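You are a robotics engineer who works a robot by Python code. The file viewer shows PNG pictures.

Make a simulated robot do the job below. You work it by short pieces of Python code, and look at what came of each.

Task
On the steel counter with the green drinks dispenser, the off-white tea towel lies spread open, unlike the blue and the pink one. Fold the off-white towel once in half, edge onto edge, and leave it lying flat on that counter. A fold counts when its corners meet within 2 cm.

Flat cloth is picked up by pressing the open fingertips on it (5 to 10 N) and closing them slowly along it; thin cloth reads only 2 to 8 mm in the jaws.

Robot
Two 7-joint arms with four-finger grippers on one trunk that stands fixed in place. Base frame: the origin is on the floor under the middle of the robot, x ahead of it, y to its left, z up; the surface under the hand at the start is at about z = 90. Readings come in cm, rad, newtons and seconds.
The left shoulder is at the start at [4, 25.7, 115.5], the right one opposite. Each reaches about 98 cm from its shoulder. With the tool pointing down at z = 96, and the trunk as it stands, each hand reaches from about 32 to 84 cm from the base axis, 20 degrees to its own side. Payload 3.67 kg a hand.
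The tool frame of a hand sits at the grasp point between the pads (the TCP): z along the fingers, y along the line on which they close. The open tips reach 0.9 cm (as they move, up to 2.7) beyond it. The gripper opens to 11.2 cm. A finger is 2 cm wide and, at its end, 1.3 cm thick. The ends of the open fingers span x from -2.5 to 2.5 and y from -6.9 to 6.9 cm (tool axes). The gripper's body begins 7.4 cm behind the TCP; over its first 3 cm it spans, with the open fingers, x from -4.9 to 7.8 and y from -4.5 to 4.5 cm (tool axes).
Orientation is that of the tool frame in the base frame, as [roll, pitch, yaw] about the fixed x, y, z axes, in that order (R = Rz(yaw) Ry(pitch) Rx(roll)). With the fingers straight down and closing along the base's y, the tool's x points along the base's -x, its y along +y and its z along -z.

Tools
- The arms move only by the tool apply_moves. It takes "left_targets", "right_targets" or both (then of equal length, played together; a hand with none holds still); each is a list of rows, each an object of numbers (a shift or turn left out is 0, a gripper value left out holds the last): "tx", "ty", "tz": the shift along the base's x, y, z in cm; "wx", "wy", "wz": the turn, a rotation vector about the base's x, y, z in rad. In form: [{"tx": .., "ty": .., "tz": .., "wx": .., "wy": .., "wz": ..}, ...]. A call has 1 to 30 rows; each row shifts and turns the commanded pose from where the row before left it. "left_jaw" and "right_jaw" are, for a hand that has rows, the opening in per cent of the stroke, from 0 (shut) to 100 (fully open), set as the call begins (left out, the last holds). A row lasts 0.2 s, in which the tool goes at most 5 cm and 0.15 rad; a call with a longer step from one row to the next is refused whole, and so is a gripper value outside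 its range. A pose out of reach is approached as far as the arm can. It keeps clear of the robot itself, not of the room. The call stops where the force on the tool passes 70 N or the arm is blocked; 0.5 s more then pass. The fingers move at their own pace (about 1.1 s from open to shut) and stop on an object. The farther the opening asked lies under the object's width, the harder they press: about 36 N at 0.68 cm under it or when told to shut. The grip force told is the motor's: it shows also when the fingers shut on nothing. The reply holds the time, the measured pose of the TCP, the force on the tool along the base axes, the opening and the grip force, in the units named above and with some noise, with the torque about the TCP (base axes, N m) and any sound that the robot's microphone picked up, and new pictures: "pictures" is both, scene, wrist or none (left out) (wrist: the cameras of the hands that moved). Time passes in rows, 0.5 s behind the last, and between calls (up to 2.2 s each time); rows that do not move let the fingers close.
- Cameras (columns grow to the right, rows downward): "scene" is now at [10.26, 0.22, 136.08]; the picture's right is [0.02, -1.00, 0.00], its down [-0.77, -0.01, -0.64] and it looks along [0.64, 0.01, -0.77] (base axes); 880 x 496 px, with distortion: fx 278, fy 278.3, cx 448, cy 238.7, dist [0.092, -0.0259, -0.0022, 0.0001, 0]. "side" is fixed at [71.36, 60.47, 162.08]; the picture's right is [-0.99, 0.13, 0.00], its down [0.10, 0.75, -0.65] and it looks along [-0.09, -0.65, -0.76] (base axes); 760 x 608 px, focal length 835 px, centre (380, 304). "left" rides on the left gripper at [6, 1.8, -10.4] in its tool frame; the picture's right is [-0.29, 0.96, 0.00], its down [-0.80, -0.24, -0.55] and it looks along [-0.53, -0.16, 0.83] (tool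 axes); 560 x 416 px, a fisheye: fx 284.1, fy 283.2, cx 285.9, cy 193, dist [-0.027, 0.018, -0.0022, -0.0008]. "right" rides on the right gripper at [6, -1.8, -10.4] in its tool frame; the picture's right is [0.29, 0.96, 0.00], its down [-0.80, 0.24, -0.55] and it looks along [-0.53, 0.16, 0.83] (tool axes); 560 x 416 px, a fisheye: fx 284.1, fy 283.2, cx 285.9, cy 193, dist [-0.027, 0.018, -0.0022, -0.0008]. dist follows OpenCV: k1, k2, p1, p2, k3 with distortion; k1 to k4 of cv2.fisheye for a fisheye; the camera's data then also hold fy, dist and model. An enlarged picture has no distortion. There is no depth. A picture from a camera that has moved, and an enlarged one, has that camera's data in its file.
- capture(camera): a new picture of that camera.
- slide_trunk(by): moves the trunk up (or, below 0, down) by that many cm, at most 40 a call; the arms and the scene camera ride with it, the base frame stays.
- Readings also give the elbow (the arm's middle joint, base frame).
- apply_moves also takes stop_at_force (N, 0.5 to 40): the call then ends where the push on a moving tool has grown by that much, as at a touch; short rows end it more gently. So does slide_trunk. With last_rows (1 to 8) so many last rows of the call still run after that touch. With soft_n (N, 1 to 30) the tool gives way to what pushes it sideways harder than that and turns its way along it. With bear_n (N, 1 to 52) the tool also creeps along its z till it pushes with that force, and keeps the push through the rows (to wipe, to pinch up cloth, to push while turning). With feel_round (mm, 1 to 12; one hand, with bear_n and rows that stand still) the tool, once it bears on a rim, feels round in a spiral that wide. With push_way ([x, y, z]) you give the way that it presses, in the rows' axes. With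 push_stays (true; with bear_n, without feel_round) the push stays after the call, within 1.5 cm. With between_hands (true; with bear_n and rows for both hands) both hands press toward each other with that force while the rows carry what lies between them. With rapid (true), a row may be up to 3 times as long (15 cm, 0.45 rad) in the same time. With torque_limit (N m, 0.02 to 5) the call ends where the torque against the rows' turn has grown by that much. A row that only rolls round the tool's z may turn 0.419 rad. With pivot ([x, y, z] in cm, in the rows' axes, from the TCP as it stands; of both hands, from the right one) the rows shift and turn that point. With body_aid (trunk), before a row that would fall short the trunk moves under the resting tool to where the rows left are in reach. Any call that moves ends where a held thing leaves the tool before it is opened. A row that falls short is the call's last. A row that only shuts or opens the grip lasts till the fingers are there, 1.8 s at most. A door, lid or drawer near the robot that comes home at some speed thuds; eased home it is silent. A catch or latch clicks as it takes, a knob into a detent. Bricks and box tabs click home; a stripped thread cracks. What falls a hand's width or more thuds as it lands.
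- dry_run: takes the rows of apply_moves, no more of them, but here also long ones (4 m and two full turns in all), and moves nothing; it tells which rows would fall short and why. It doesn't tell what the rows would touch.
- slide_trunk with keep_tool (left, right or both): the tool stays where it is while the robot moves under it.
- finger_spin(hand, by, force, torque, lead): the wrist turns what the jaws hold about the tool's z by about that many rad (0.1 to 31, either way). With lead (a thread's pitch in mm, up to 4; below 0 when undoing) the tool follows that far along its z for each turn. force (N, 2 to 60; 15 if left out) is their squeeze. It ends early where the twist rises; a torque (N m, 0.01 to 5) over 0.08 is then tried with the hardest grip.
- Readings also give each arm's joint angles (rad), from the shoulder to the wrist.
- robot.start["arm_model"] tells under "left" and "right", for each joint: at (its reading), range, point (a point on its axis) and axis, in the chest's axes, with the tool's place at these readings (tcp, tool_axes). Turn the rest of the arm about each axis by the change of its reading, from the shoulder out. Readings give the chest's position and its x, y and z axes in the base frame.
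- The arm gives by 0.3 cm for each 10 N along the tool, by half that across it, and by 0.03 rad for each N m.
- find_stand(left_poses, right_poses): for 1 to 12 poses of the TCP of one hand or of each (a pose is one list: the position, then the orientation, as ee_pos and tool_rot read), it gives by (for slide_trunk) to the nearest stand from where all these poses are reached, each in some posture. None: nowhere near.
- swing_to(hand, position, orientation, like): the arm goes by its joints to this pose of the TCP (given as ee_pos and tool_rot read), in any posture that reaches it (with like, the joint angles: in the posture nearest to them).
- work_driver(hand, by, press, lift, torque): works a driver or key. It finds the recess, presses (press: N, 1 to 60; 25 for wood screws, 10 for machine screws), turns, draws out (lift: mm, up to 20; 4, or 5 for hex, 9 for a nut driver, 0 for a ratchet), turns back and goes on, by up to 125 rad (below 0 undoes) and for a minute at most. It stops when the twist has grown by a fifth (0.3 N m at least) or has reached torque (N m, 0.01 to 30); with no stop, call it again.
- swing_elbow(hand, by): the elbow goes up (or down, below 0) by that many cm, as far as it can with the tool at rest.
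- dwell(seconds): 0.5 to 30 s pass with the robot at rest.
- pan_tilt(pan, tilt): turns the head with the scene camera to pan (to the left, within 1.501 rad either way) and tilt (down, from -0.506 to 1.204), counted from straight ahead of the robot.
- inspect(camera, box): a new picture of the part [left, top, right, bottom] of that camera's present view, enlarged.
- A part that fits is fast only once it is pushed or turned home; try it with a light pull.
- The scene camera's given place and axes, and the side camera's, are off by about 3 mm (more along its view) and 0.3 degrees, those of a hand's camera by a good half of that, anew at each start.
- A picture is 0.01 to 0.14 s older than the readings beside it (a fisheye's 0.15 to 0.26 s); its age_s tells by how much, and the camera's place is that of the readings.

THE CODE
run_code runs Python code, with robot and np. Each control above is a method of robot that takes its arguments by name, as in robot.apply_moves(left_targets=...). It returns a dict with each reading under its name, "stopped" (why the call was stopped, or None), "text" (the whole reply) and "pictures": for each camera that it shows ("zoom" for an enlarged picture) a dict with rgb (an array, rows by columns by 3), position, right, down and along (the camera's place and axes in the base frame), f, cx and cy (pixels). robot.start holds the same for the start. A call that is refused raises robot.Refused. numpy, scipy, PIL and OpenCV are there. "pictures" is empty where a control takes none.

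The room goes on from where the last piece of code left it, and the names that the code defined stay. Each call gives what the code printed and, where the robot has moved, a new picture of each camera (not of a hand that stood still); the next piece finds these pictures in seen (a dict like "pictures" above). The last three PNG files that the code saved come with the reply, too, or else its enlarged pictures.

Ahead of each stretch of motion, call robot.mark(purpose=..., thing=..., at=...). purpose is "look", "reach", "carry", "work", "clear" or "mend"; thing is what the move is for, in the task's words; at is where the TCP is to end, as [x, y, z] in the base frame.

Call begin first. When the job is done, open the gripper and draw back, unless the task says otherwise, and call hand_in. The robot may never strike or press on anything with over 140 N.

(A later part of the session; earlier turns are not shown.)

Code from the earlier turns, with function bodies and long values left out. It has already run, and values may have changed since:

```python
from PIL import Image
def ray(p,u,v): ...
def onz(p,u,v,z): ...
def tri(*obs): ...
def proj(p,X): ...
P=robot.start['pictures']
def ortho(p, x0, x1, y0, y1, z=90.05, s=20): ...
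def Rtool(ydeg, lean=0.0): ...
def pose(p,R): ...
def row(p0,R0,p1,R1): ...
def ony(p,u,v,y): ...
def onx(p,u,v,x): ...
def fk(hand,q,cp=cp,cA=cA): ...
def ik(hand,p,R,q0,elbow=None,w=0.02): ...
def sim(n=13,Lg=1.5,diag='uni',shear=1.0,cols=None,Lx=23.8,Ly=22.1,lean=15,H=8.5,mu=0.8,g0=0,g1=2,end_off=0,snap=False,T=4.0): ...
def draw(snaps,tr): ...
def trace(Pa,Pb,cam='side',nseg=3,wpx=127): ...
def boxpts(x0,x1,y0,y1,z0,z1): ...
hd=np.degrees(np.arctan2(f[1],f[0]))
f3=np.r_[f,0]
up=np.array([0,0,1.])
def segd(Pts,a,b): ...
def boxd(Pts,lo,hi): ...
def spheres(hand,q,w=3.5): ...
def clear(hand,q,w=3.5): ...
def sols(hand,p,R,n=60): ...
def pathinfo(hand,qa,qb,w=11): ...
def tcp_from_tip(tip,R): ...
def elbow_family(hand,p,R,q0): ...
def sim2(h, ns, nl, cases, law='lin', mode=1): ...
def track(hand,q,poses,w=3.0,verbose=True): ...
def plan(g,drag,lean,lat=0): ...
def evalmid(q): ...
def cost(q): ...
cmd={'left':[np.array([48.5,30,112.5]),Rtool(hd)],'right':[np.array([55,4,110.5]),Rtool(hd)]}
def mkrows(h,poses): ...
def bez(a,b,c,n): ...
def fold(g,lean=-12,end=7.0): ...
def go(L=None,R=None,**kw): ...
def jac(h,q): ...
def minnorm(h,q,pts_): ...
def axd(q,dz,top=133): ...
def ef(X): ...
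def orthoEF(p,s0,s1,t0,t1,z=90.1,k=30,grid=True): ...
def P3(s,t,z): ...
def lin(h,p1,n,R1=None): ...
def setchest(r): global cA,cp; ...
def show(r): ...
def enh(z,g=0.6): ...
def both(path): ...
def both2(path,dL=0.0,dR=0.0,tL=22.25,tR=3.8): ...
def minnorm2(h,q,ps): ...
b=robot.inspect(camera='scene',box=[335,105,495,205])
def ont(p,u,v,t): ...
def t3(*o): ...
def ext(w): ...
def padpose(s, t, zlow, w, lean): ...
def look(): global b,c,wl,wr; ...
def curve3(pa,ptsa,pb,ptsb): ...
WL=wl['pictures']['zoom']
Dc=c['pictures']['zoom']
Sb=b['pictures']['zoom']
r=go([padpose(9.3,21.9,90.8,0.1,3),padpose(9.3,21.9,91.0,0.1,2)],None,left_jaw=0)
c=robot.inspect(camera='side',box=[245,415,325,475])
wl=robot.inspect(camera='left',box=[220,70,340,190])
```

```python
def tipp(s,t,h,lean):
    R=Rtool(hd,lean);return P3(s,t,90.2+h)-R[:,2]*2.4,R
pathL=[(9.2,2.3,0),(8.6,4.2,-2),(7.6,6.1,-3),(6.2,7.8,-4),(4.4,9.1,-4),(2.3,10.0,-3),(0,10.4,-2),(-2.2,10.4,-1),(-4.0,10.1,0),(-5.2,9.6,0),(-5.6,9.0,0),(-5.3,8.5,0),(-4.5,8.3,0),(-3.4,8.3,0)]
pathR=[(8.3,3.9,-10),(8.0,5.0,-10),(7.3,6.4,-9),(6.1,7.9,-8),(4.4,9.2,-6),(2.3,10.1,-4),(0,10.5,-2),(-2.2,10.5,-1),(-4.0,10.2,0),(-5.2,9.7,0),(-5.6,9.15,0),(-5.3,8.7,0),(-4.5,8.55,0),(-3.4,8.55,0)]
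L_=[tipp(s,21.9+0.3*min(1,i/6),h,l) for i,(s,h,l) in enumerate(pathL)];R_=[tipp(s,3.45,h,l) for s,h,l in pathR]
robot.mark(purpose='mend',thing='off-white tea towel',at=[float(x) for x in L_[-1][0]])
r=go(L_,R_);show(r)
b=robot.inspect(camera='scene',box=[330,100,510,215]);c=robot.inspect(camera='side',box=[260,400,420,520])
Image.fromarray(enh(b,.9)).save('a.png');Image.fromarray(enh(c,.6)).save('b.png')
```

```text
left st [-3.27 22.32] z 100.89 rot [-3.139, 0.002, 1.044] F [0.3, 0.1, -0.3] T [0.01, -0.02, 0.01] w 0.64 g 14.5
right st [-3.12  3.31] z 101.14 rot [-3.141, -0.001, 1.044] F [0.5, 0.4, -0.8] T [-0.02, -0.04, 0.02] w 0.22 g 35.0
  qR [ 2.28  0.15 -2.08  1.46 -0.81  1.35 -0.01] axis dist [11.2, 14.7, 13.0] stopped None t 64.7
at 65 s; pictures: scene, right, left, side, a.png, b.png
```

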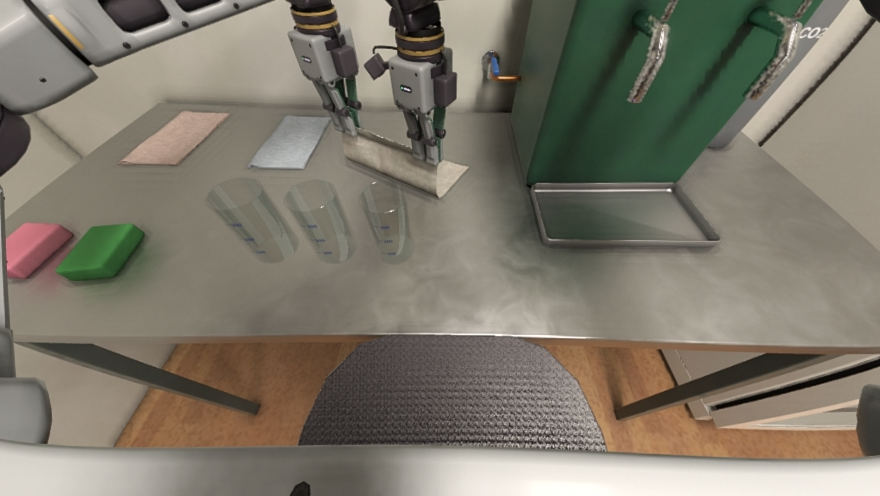

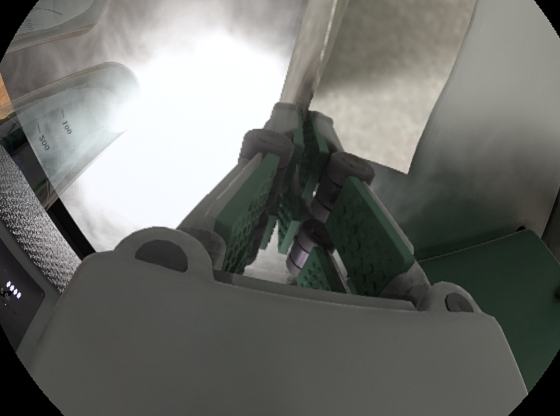

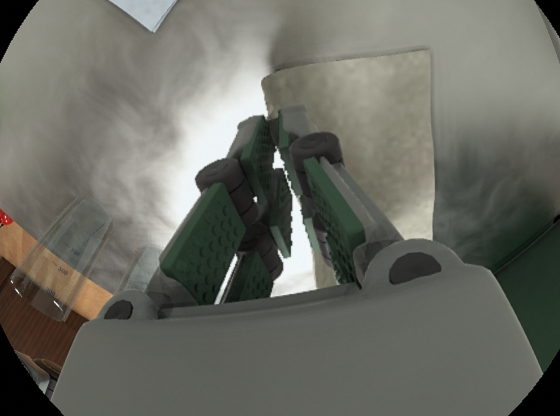

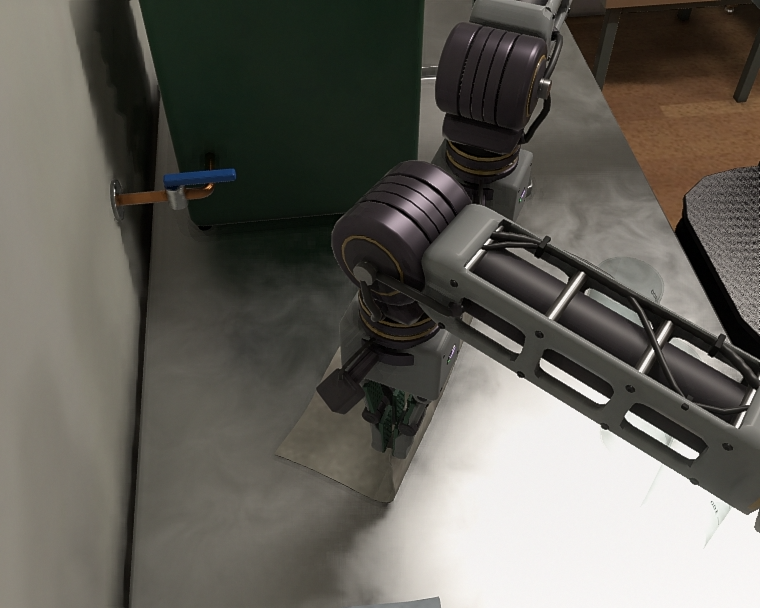

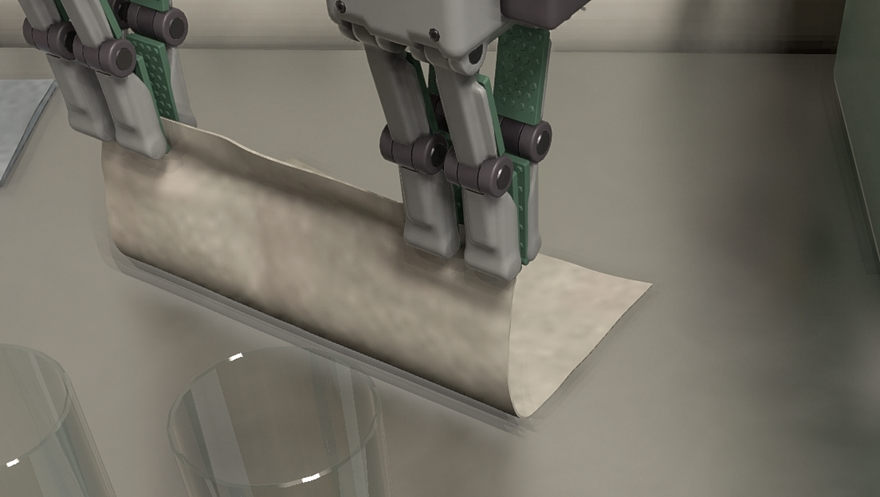

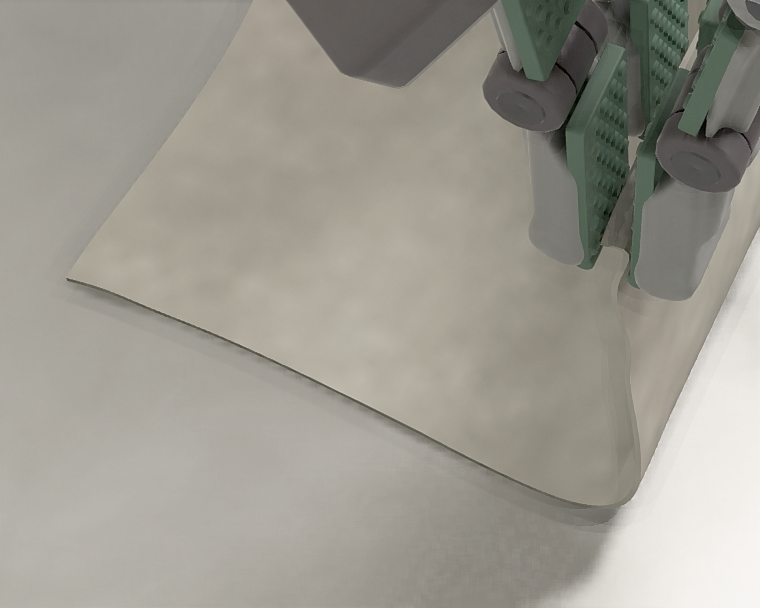

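```python
Sb=b['pictures']['zoom'];Dc=c['pictures']['zoom']
print('F side',ef(onz(Dc,66,278,90.1)),'F left',ef(onz(seen['left'],430,49,90.1)),'R scene',ef(onz(Sb,653,284,90.1)),'R right',ef(onz(seen['right'],408,174,90.1)))
print('bend L',ef(onz(Dc,622,503,90.6)),'bend R',ef(onz(Sb,522,417,90.6)))
arc=[(-2.2,8.2),(-0.9,7.85),(0.4,7.3),(1.7,6.55),(2.9,5.65),(4.0,4.65),(5.0,3.6),(5.8,2.6),(6.4,1.8),(6.8,1.3)]
for lr in (-8,-11,-14):
    L_=[tipp(s,22.2,h,0) for s,h in arc];R_=[tipp(s+0.6*min(1,(i+1)/6),3.45,h+.2*(1-i/9),lr*min(1,(i+1)/7)) for i,(s,h) in enumerate(arc)]
    qs=minnorm2('right',np.array(r['right_joint angles']),R_+[tipp(8.3,3.45,1,lr)]);print(lr,[(round(float(q[2]),2),axd(q,0)) for q in qs[-3:]])
```

```text
F side [ 9.33 24.85] F left [ 9.23 24.71] R scene [9.08 1.03] R right [9.43 1.02]
bend L [-3.33 25.41] bend R [-3.53  1.03]
-8 [(-2.21, [7.7, 9.2, 8.2]), (-2.22, [7.5, 8.8, 7.9]), (-2.22, [7.0, 8.3, 7.3])]
-11 [(-2.23, [8.6, 10.1, 9.2]), (-2.24, [8.3, 9.7, 8.9]), (-2.24, [7.9, 9.1, 8.3])]
-14 [(-2.25, [9.5, 11.0, 10.2]), (-2.25, [9.2, 10.6, 9.9]), (-2.26, [8.7, 10.0, 9.3])]
at 65 s; pictures: none, as the robot has not moved
```

```python
L_=[tipp(s,22.2,h,-6*min(1,(i+1)/7)) for i,(s,h) in enumerate(arc)];R_=[tipp(s+0.6*min(1,(i+1)/6),3.45,h+.2*(1-i/9),-13*min(1,(i+1)/7)) for i,(s,h) in enumerate(arc)]
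robot.mark(purpose='work',thing='off-white tea towel',at=[float(x) for x in L_[-1][0]])
r=go(L_,R_);show(r)
b=robot.inspect(camera='scene',box=[335,105,495,205]);c=robot.inspect(camera='side',box=[260,415,390,515]);s2=robot.inspect(camera='scene',box=[425,155,480,198])
Image.fromarray(enh(b,.9)).save('a.png');Image.fromarray(enh(c,.6)).save('b.png');Image.fromarray(enh(s2,.8)).save('c.png')
```

```text
left st [ 6.69 22.19] z 93.9 rot [3.038, 0.002, 1.045] F [-0.6, -0.1, 0.1] T [0.05, -0.02, 0.03] w 0.64 g 13.9
right st [7.08 3.4 ] z 93.99 rot [2.913, 0.003, 1.043] F [0.2, -0.6, -0.4] T [-0.01, 0.03, 0.0] w 0.22 g 35.8
  qR [ 2.2   0.12 -2.23  1.41 -1.05  1.2  -0.03] axis dist [8.7, 10.0, 9.4] stopped None t 67.3
at 67 s; pictures: scene, right, left, side, a.png, b.png, c.png
```

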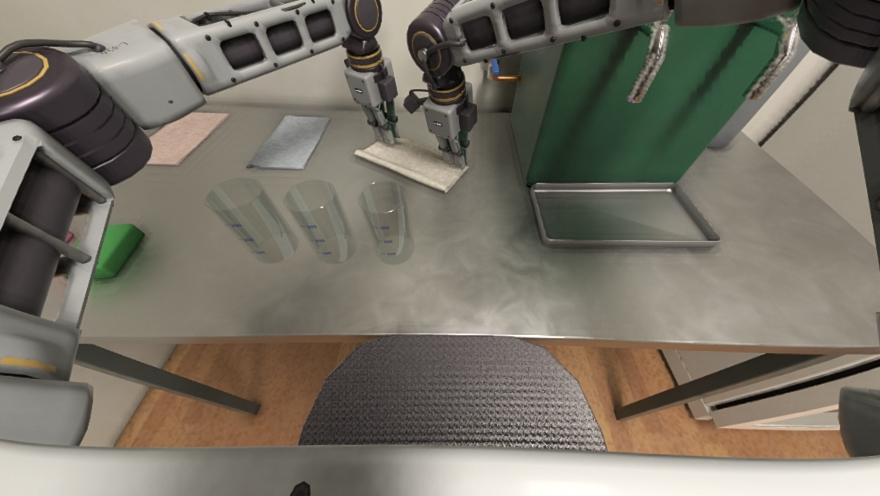

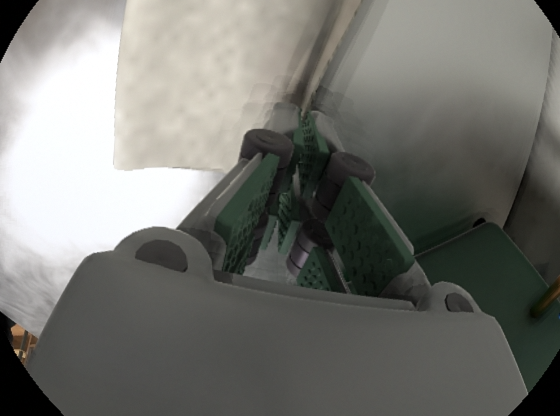

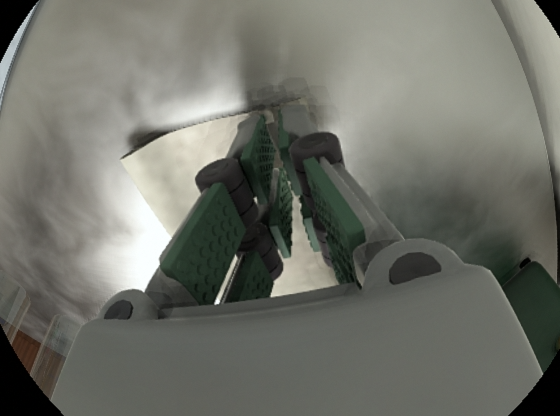

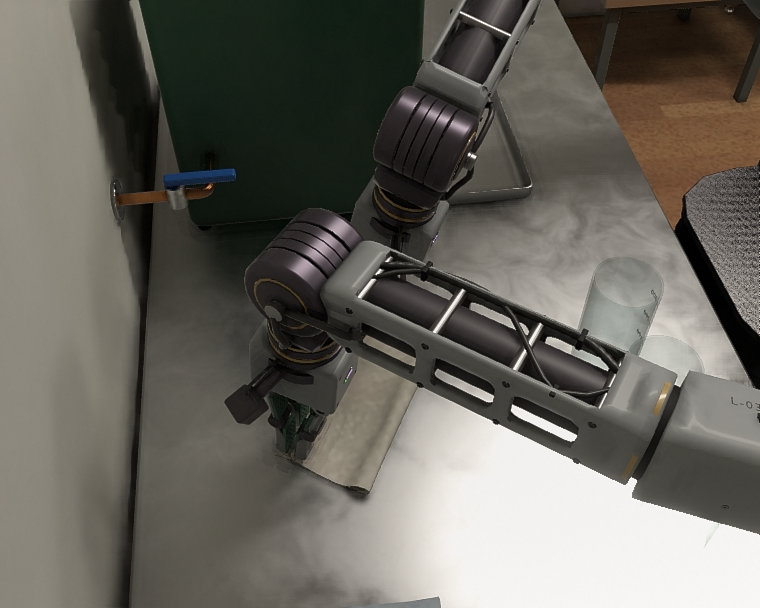

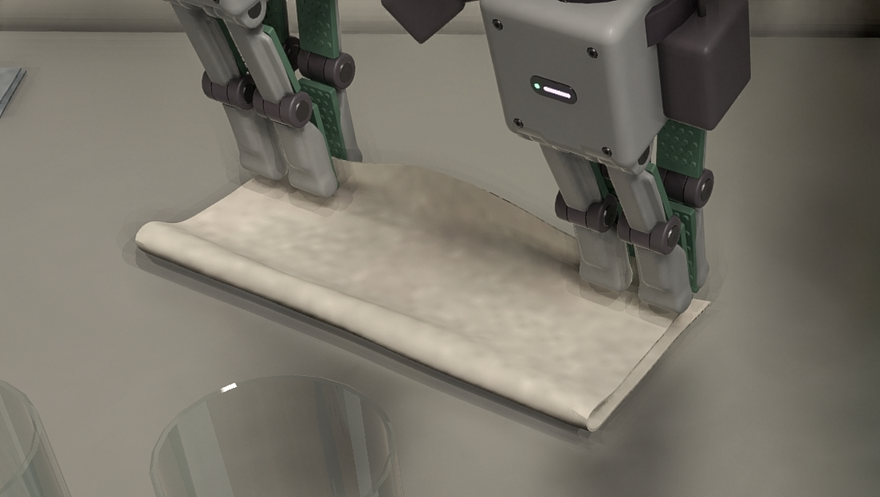

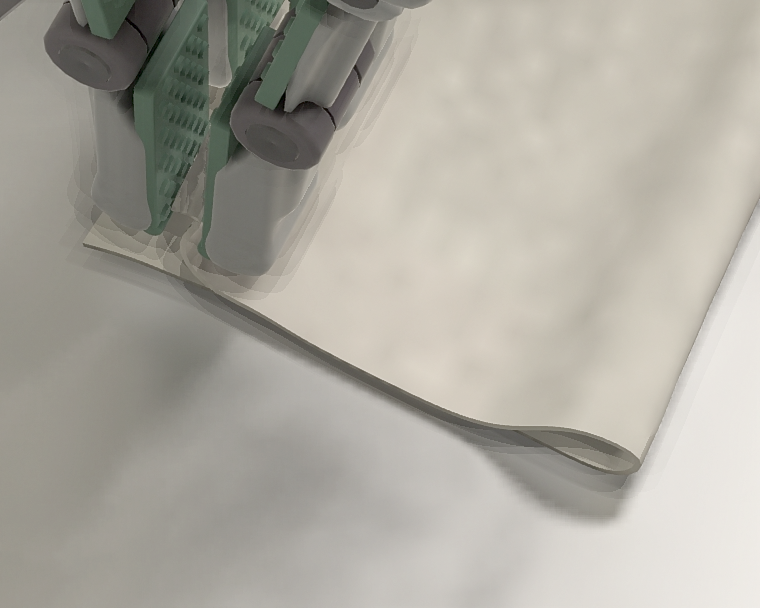

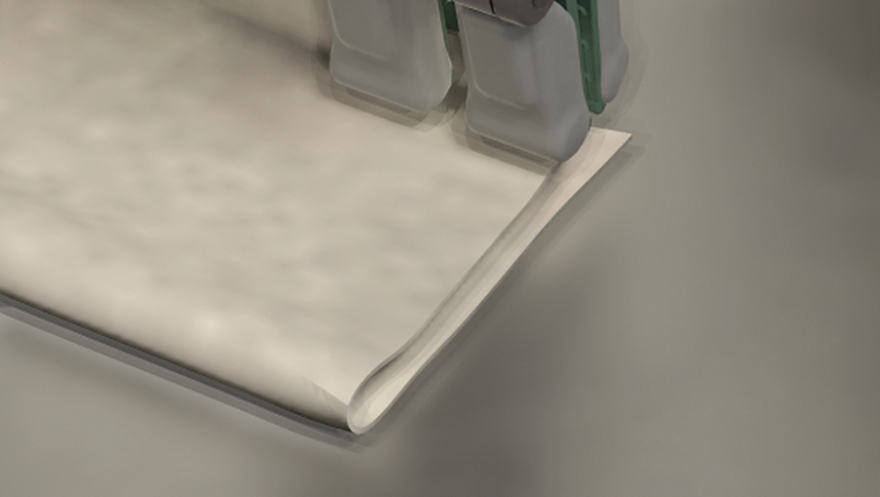

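```python
Sb=b['pictures']['zoom'];Dc=c['pictures']['zoom'];S2=s2['pictures']['zoom']
Fs=ef(onz(Dc,83,243,90.1));print('F',Fs,'crease L',t3((Dc,640,464),(Sb,135,243)),ef(onz(Dc,640,464,90.6)),'left cam',ef(onz(seen['left'],120,158,90.6)))
print('R',ef(onz(S2,633,134,90.1)),'crease R',ef(onz(S2,350,420,90.5)),'right cam',ef(onz(seen['right'],113,167,90.6)))
# arc length of the left side edge, as seen from the side camera, taking the edge's known sideways place
print('loop pts',[ont(Dc,u,v,25.3) for u,v in [(480,424),(540,428),(590,432),(625,447),(640,464),(620,472),(580,462),(540,440)]])
```

```text
F [ 9.3  24.85] crease L (array([-1.34, 25.49, 90.79]), [0.23, 0.23]) [-1.08 25.27] left cam [-1.79 25.26]
R [9.16 1.  ] crease R [-1.29  1.04] right cam [-1.43  0.69]
loop pts [array([ 1.77, 25.3 , 89.95]), array([ 0.67, 25.3 , 90.59]), array([-0.22, 25.3 , 91.1 ]), array([-0.84, 25.3 , 91.04]), array([-1.09, 25.3 , 90.65]), array([-0.74, 25.3 , 90.13]), array([-0.02, 25.3 , 89.95]), array([ 0.69, 25.3 , 90.19])]
at 67 s; pictures: none, as the robot has not moved
```

```python
L_=[padpose(s,22.2,z,2.0,-6) for s,z in ((6.5,91.05),(7.2,90.75),(7.9,90.6),(8.6,90.55),(9.1,90.55))]
R_=[padpose(s,3.45,z,1.6,-13) for s,z in ((7.2,91.05),(7.8,90.72),(8.3,90.57),(8.8,90.52),(9.2,90.52))]
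qs=minnorm2('right',np.array(r['right_joint angles']),R_);print(axd(qs[-1],0));assert min(axd(qs[-1],0))>7.2
robot.mark(purpose='work',thing='off-white tea towel',at=[float(x) for x in L_[-1][0]])
r=go(L_,R_,left_jaw=18,right_jaw=14);show(r);look()
```

```text
[7.4, 8.6, 7.7]
left st [10.11 22.23] z 93.37 rot [3.038, 0.003, 1.045] F [1.3, 0.4, -0.2] T [-0.01, 0.02, 0.02] w 2.06 g 0.0
right st [9.48 3.39] z 93.57 rot [2.915, 0.005, 1.043] F [0.4, -0.1, 0.8] T [-0.02, -0.02, 0.01] w 1.58 g 0.1
  qR [ 2.17  0.12 -2.24  1.34 -1.06  1.21 -0.08] axis dist [7.3, 8.7, 7.6] stopped None t 68.9
at 69 s; pictures: scene, right, left, side, a.png, b.png, c.png
```

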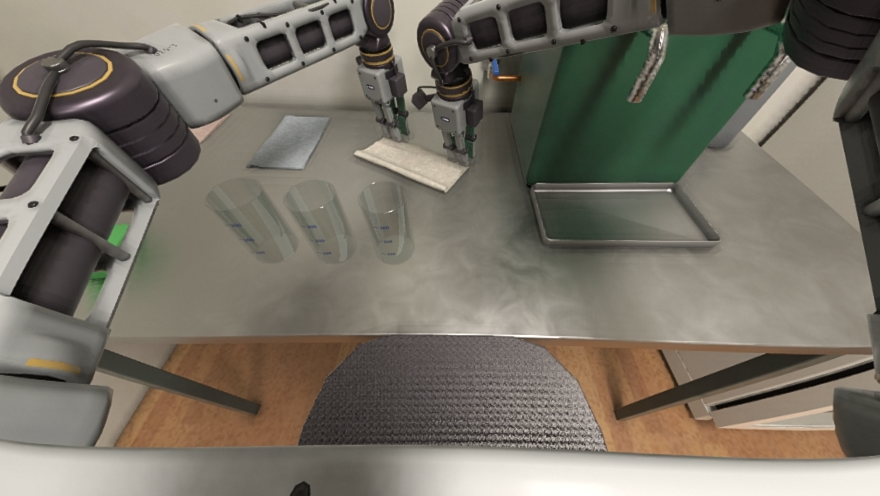

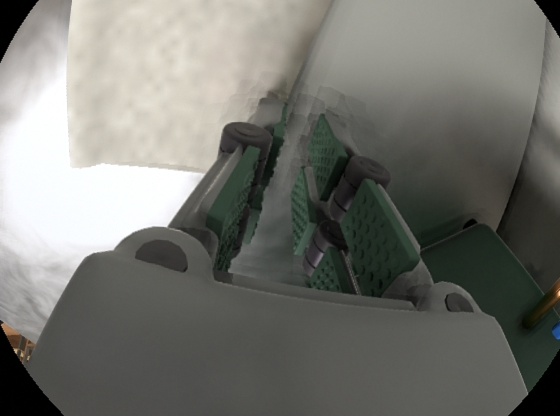

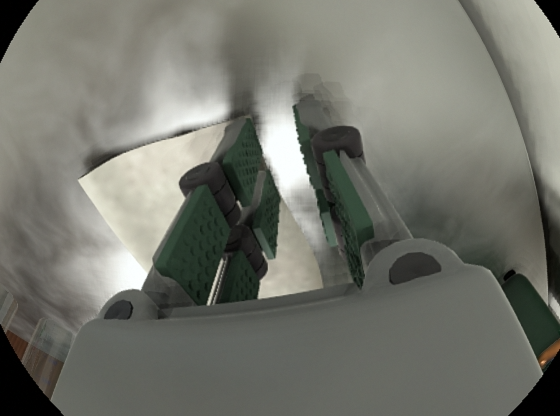

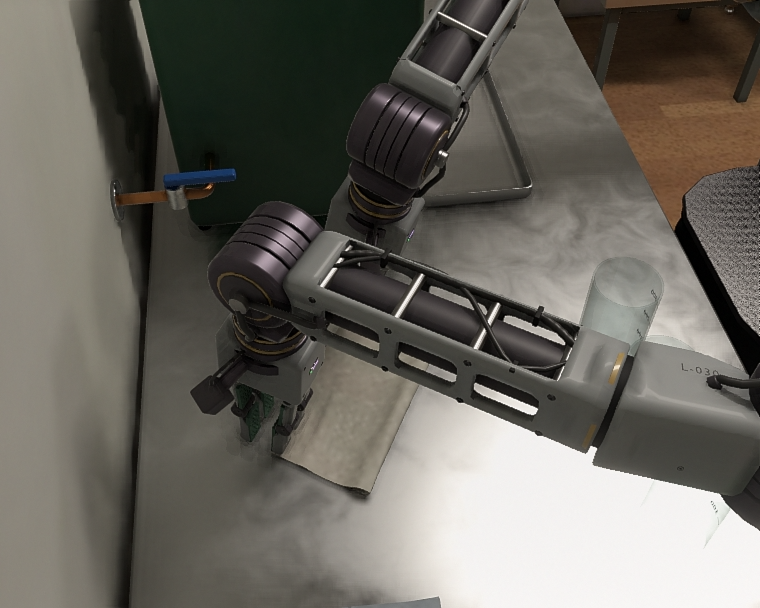

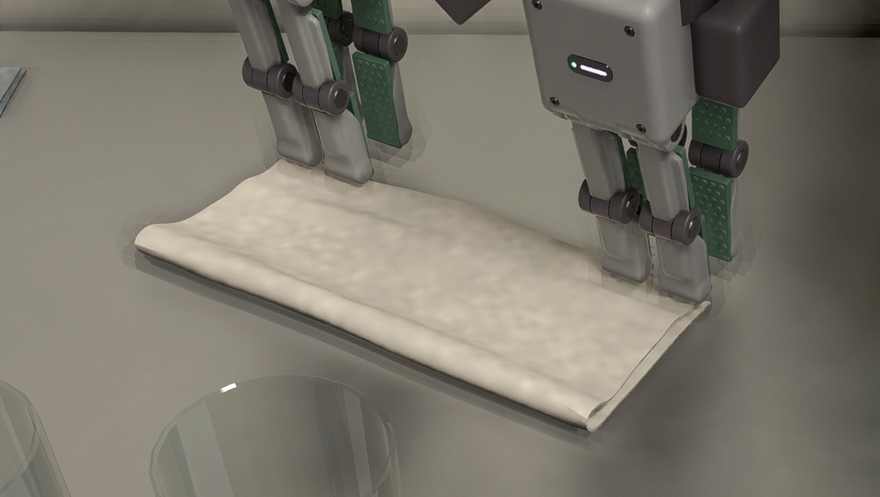

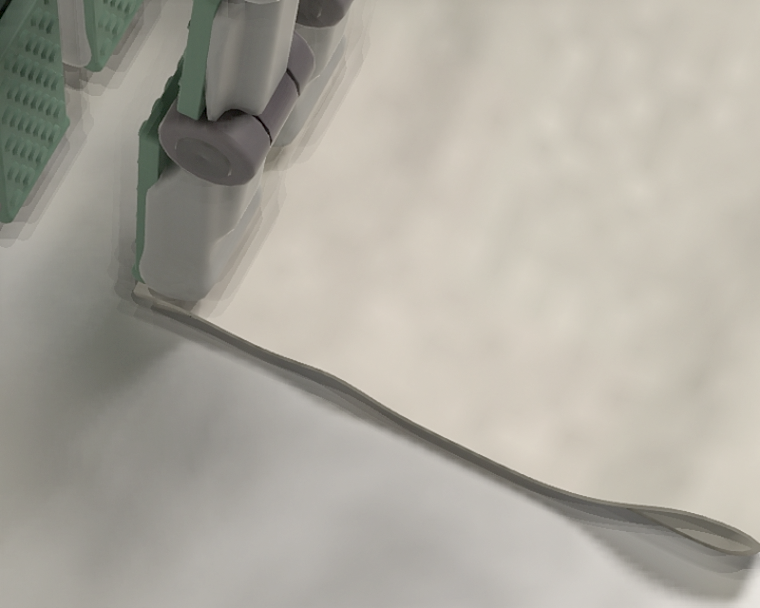

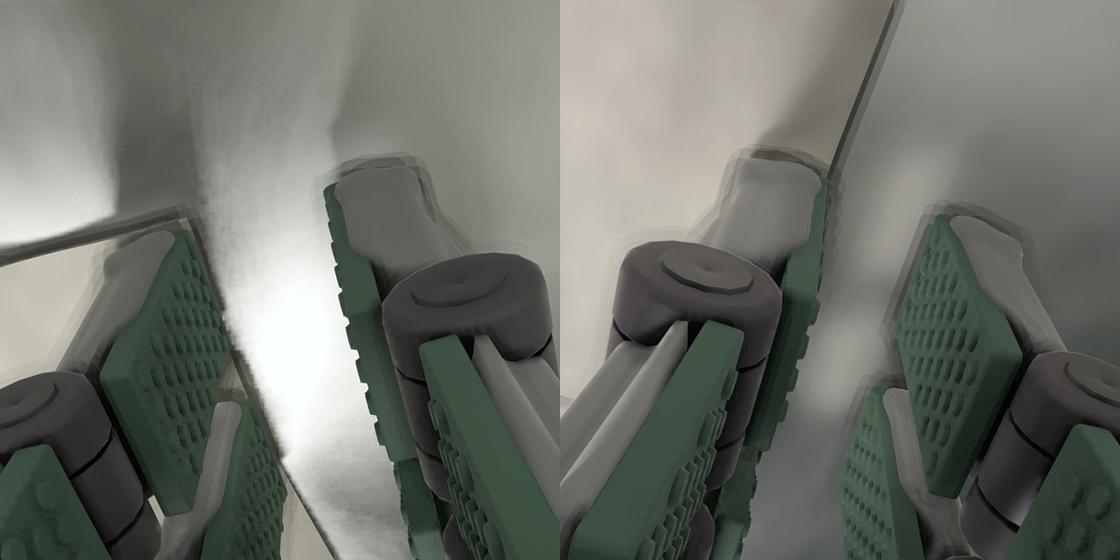

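```python
pL0,pR0=cmd['left'][0].copy(),cmd['right'][0].copy()
eL=P3(-1,25,111);eR=P3(-1.5,3.5,111)
robot.mark(purpose='clear',thing='off-white tea towel',at=[float(x) for x in eL])
r=go([(pL0+up*z,cmd['left'][1]) for z in (1,3)],[(pR0+up*z-f3*.1*z,cmd['right'][1]) for z in (1,3)]);show(r)
def ret(h,pe,l0,l1,n=6):
    p0=cmd[h][0];ps=bez(p0,p0+up*7-f3*2,pe,n);return [(p,Rtool(hd,l0+(l1-l0)*(i+1)/n)) for i,p in enumerate(ps)]
L_=ret('left',eL,-6,-6);R_=ret('right',eR,-13,-8)
qs=minnorm2('right',np.array(r['right_joint angles']),R_);print([axd(q,0) for q in qs],clear('right',qs[-1],11.2))
assert min(min(axd(q,0)) for q in qs)>7.2
r=go(L_,R_,left_jaw=100,right_jaw=100);show(r)
b=robot.inspect(camera='scene',box=[345,125,480,202]);c=robot.inspect(camera='side',box=[255,400,405,520]);wr=robot.inspect(camera='right',box=[270,20,450,200])
Image.fromarray(enh(b,.9)).save('a.png');Image.fromarray(enh(c,.6)).save('b.png');Image.fromarray(enh(wr,.8)).save('c.png')
```

```text
left st [ 9.99 22.25] z 96.54 rot [3.039, 0.004, 1.047] F [-0.1, -0.2, -0.4] T [-0.02, 0.0, -0.04] w 2.06 g 0.2
right st [9.23 3.36] z 96.62 rot [2.915, 0.005, 1.043] F [-0.6, -0.2, 0.9] T [0.0, 0.01, 0.01] w 1.58 g 0.1
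  qR [ 2.2   0.13 -2.22  1.34 -1.04  1.26 -0.09] axis dist [7.7, 10.1, 7.9] stopped None t 70.5
[[8.2, 11.4, 8.4], [8.8, 12.9, 9.2], [9.7, 14.7, 10.2], [10.8, 16.6, 11.5], [12.1, 18.6, 13.1], [13.8, 20.9, 15.0]] {'tap': 7.5, 'disp': 10.8, 'valve': 18.1, 'glass': 7.6, 'wall': 26.4}
left st [-0.75 24.94] z 111.01 rot [3.035, 0.004, 1.043] F [0.5, -0.6, -0.6] T [0.02, 0.01, 0.02] w 11.23 g 0.1
right st [-1.32  3.42] z 110.92 rot [3.003, 0.002, 1.044] F [0.8, -0.6, -0.2] T [0.0, 0.0, 0.0] w 11.18 g 0.1
  qR [ 2.4   0.12 -2.04  1.34 -0.85  1.51 -0.04] axis dist [13.8, 20.9, 14.9] stopped None t 72.3
at 72 s; pictures: scene, right, left, side, a.png, b.png, c.png
```

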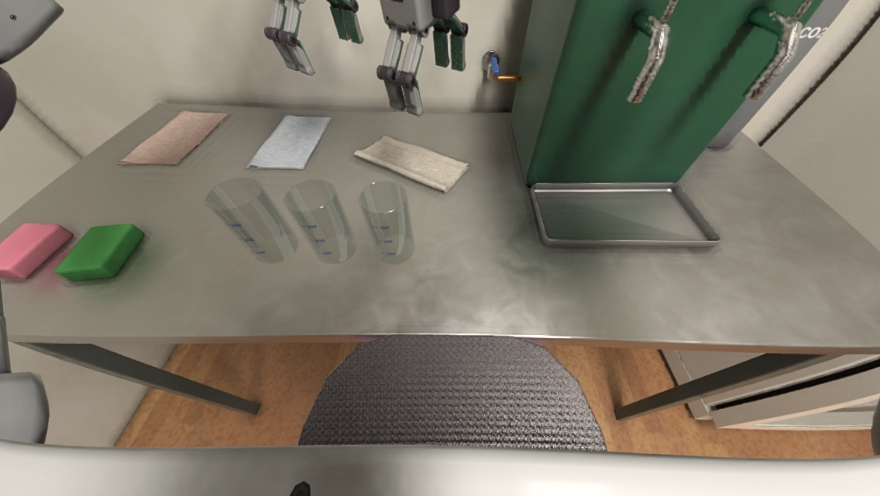

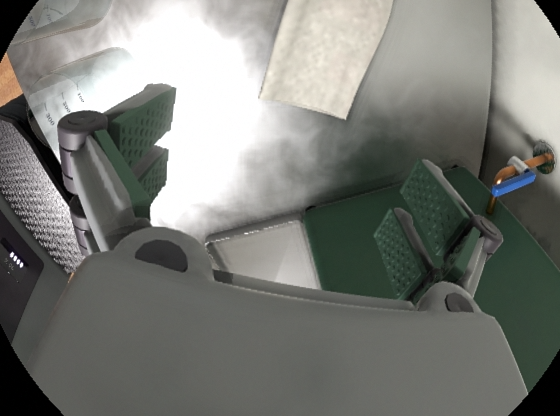

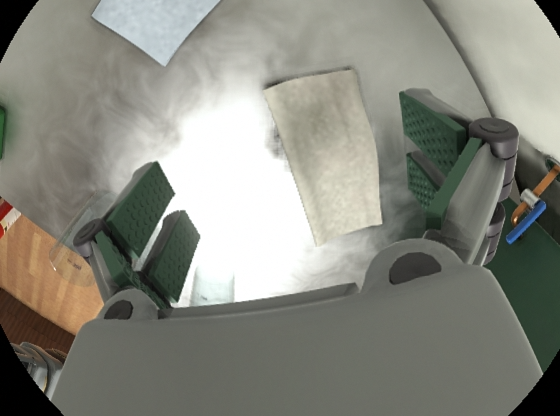

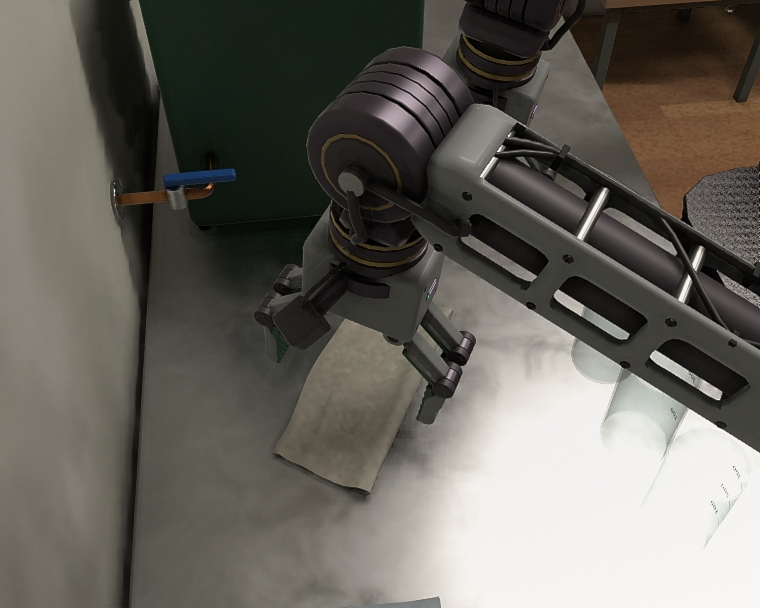

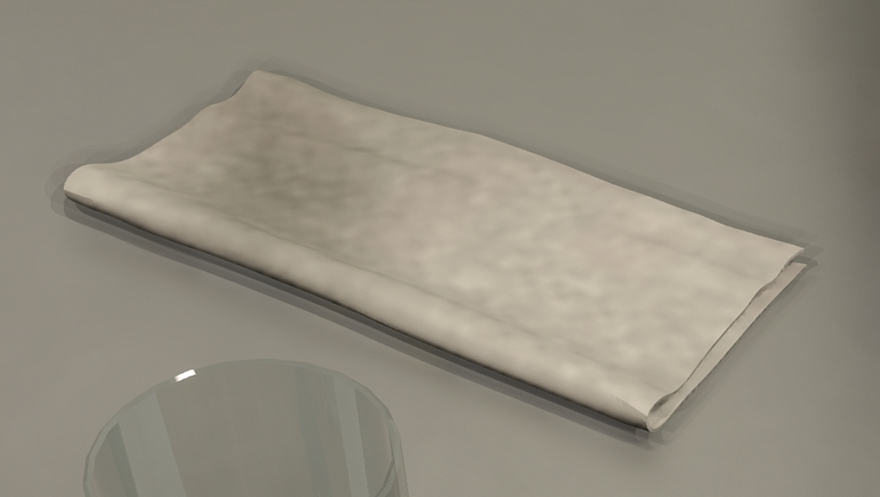

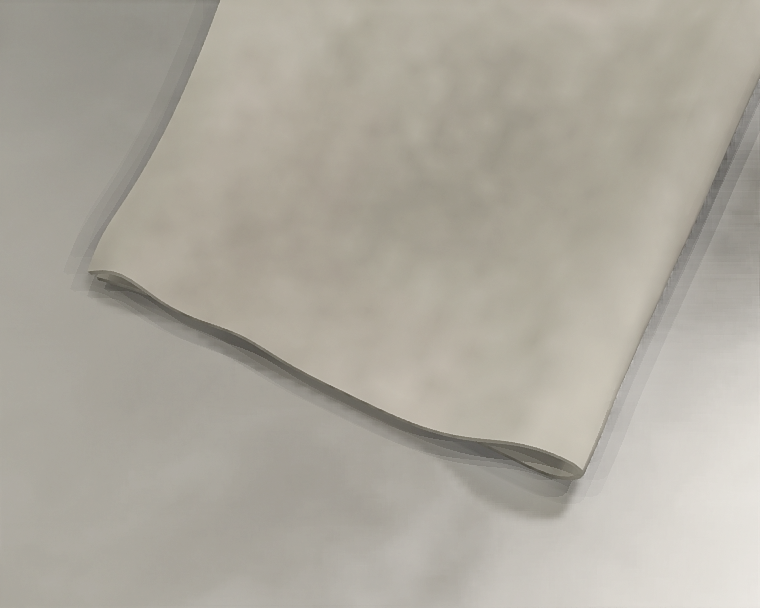

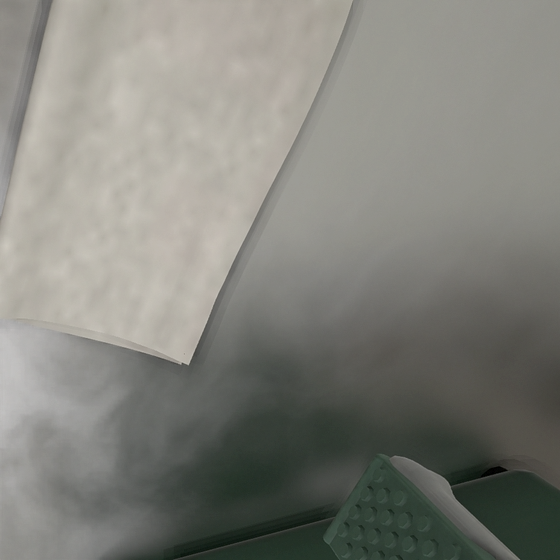

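```python
Sb=b['pictures']['zoom'];Dc=c['pictures']['zoom'];WR=wr['pictures']['zoom']
tR=t3((Sb,804,249),(WR,189,365));bR=t3((Sb,806,265),(WR,183,364));print('right top',tR,'bottom',bR,'gap',np.linalg.norm(tR[0]-bR[0]))
tL=t3((Sb,256,70),(Dc,88,271));bL=np.r_[ef(onz(Dc,98,279,90.1)),90.1];print('left top',tL,'bottom',bL,'gap',np.linalg.norm(tL[0]-bL))
print('crease top',t3((Sb,85,165),(Dc,530,445)))
sc=seen['scene'];sd=seen['side']
for nm,X in {'glass1':[39.76,9.94,90.3],'glass2':[39.73,20.02,90.3],'glass3':[39.65,29.92,90.3],'spout':[47.87,-22.56,111.75],'handle base':[50.3,-22.9,120.9]}.items(): print(nm,proj(sc,X))
print('valve picture change',np.abs(sd['rgb'][160:215,105:245].astype(float)-P['side']['rgb'][160:215,105:245]).mean())
t1=robot.inspect(camera='scene',box=[520,0,860,260])
Image.fromarray(np.hstack([ortho(P['scene'],30,90,-20,75,s=8),ortho(sc,30,90,-20,75,s=8)])).save('cmp.png');Image.fromarray(t1['pictures']['zoom']['rgb']).save('taps.png')
```

```text
right top (array([ 9.79,  1.28, 90.39]), [0.22, 0.22]) bottom (array([ 9.71,  1.11, 89.84]), [0.23, 0.23]) gap 0.5820135861482801
left top (array([ 9.07, 25.19, 90.41]), [0.36, 0.36]) bottom [ 9.26 24.89 90.1 ] gap 0.4724400447119815
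crease top (array([-0.25, 25.49, 91.07]), [0.12, 0.12])
glass1 [395.33 249.34]
glass2 [336.45 248.62]
glass3 [276.64 248.13]
spout [634.61  98.52]
handle base [676.97  -4.64]
valve picture change 2.8243722943722944
at 72 s; pictures: cmp.png, taps.png
```

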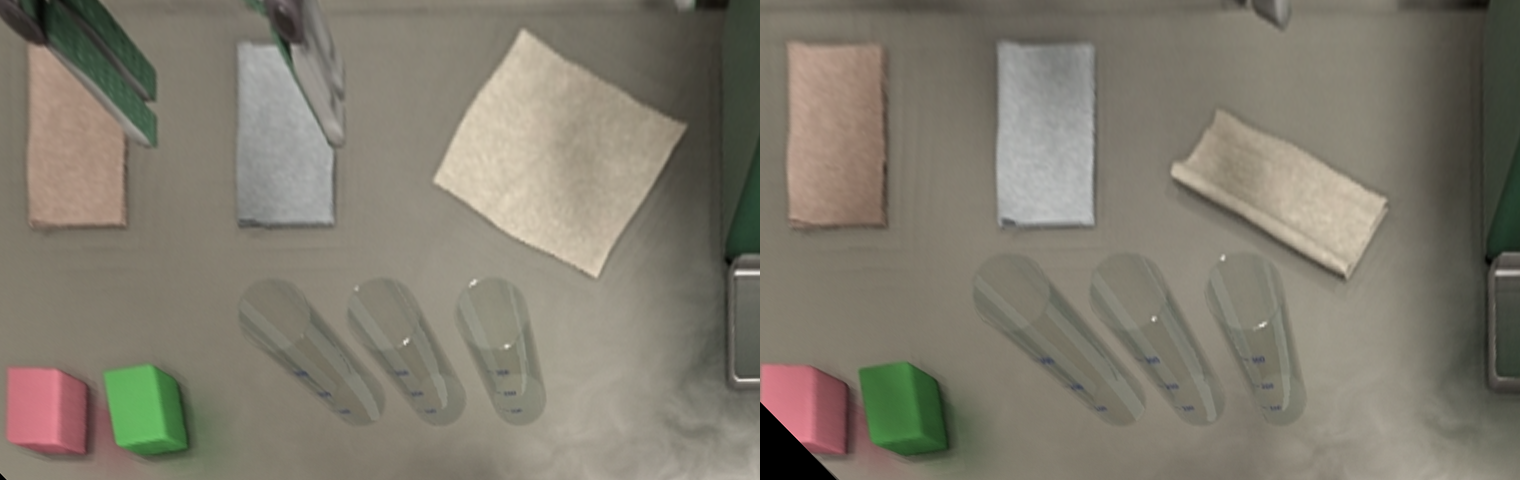

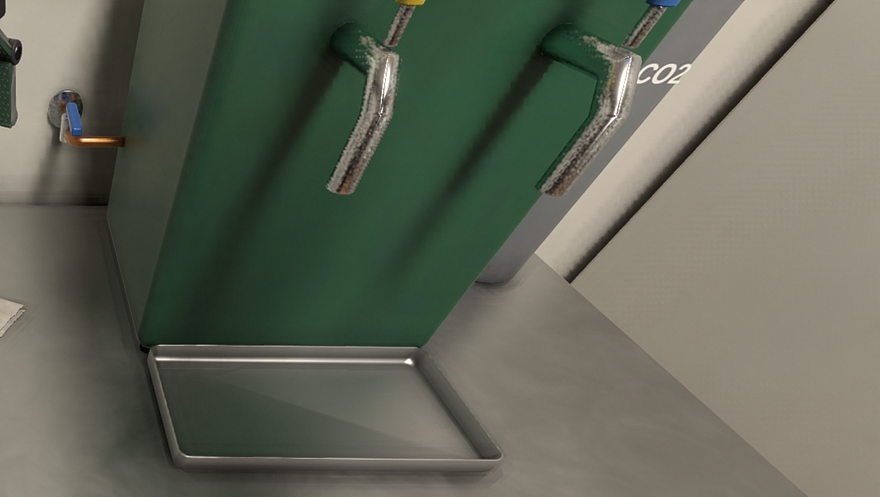

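Request:
hand_in()

```text
Handed in.
```

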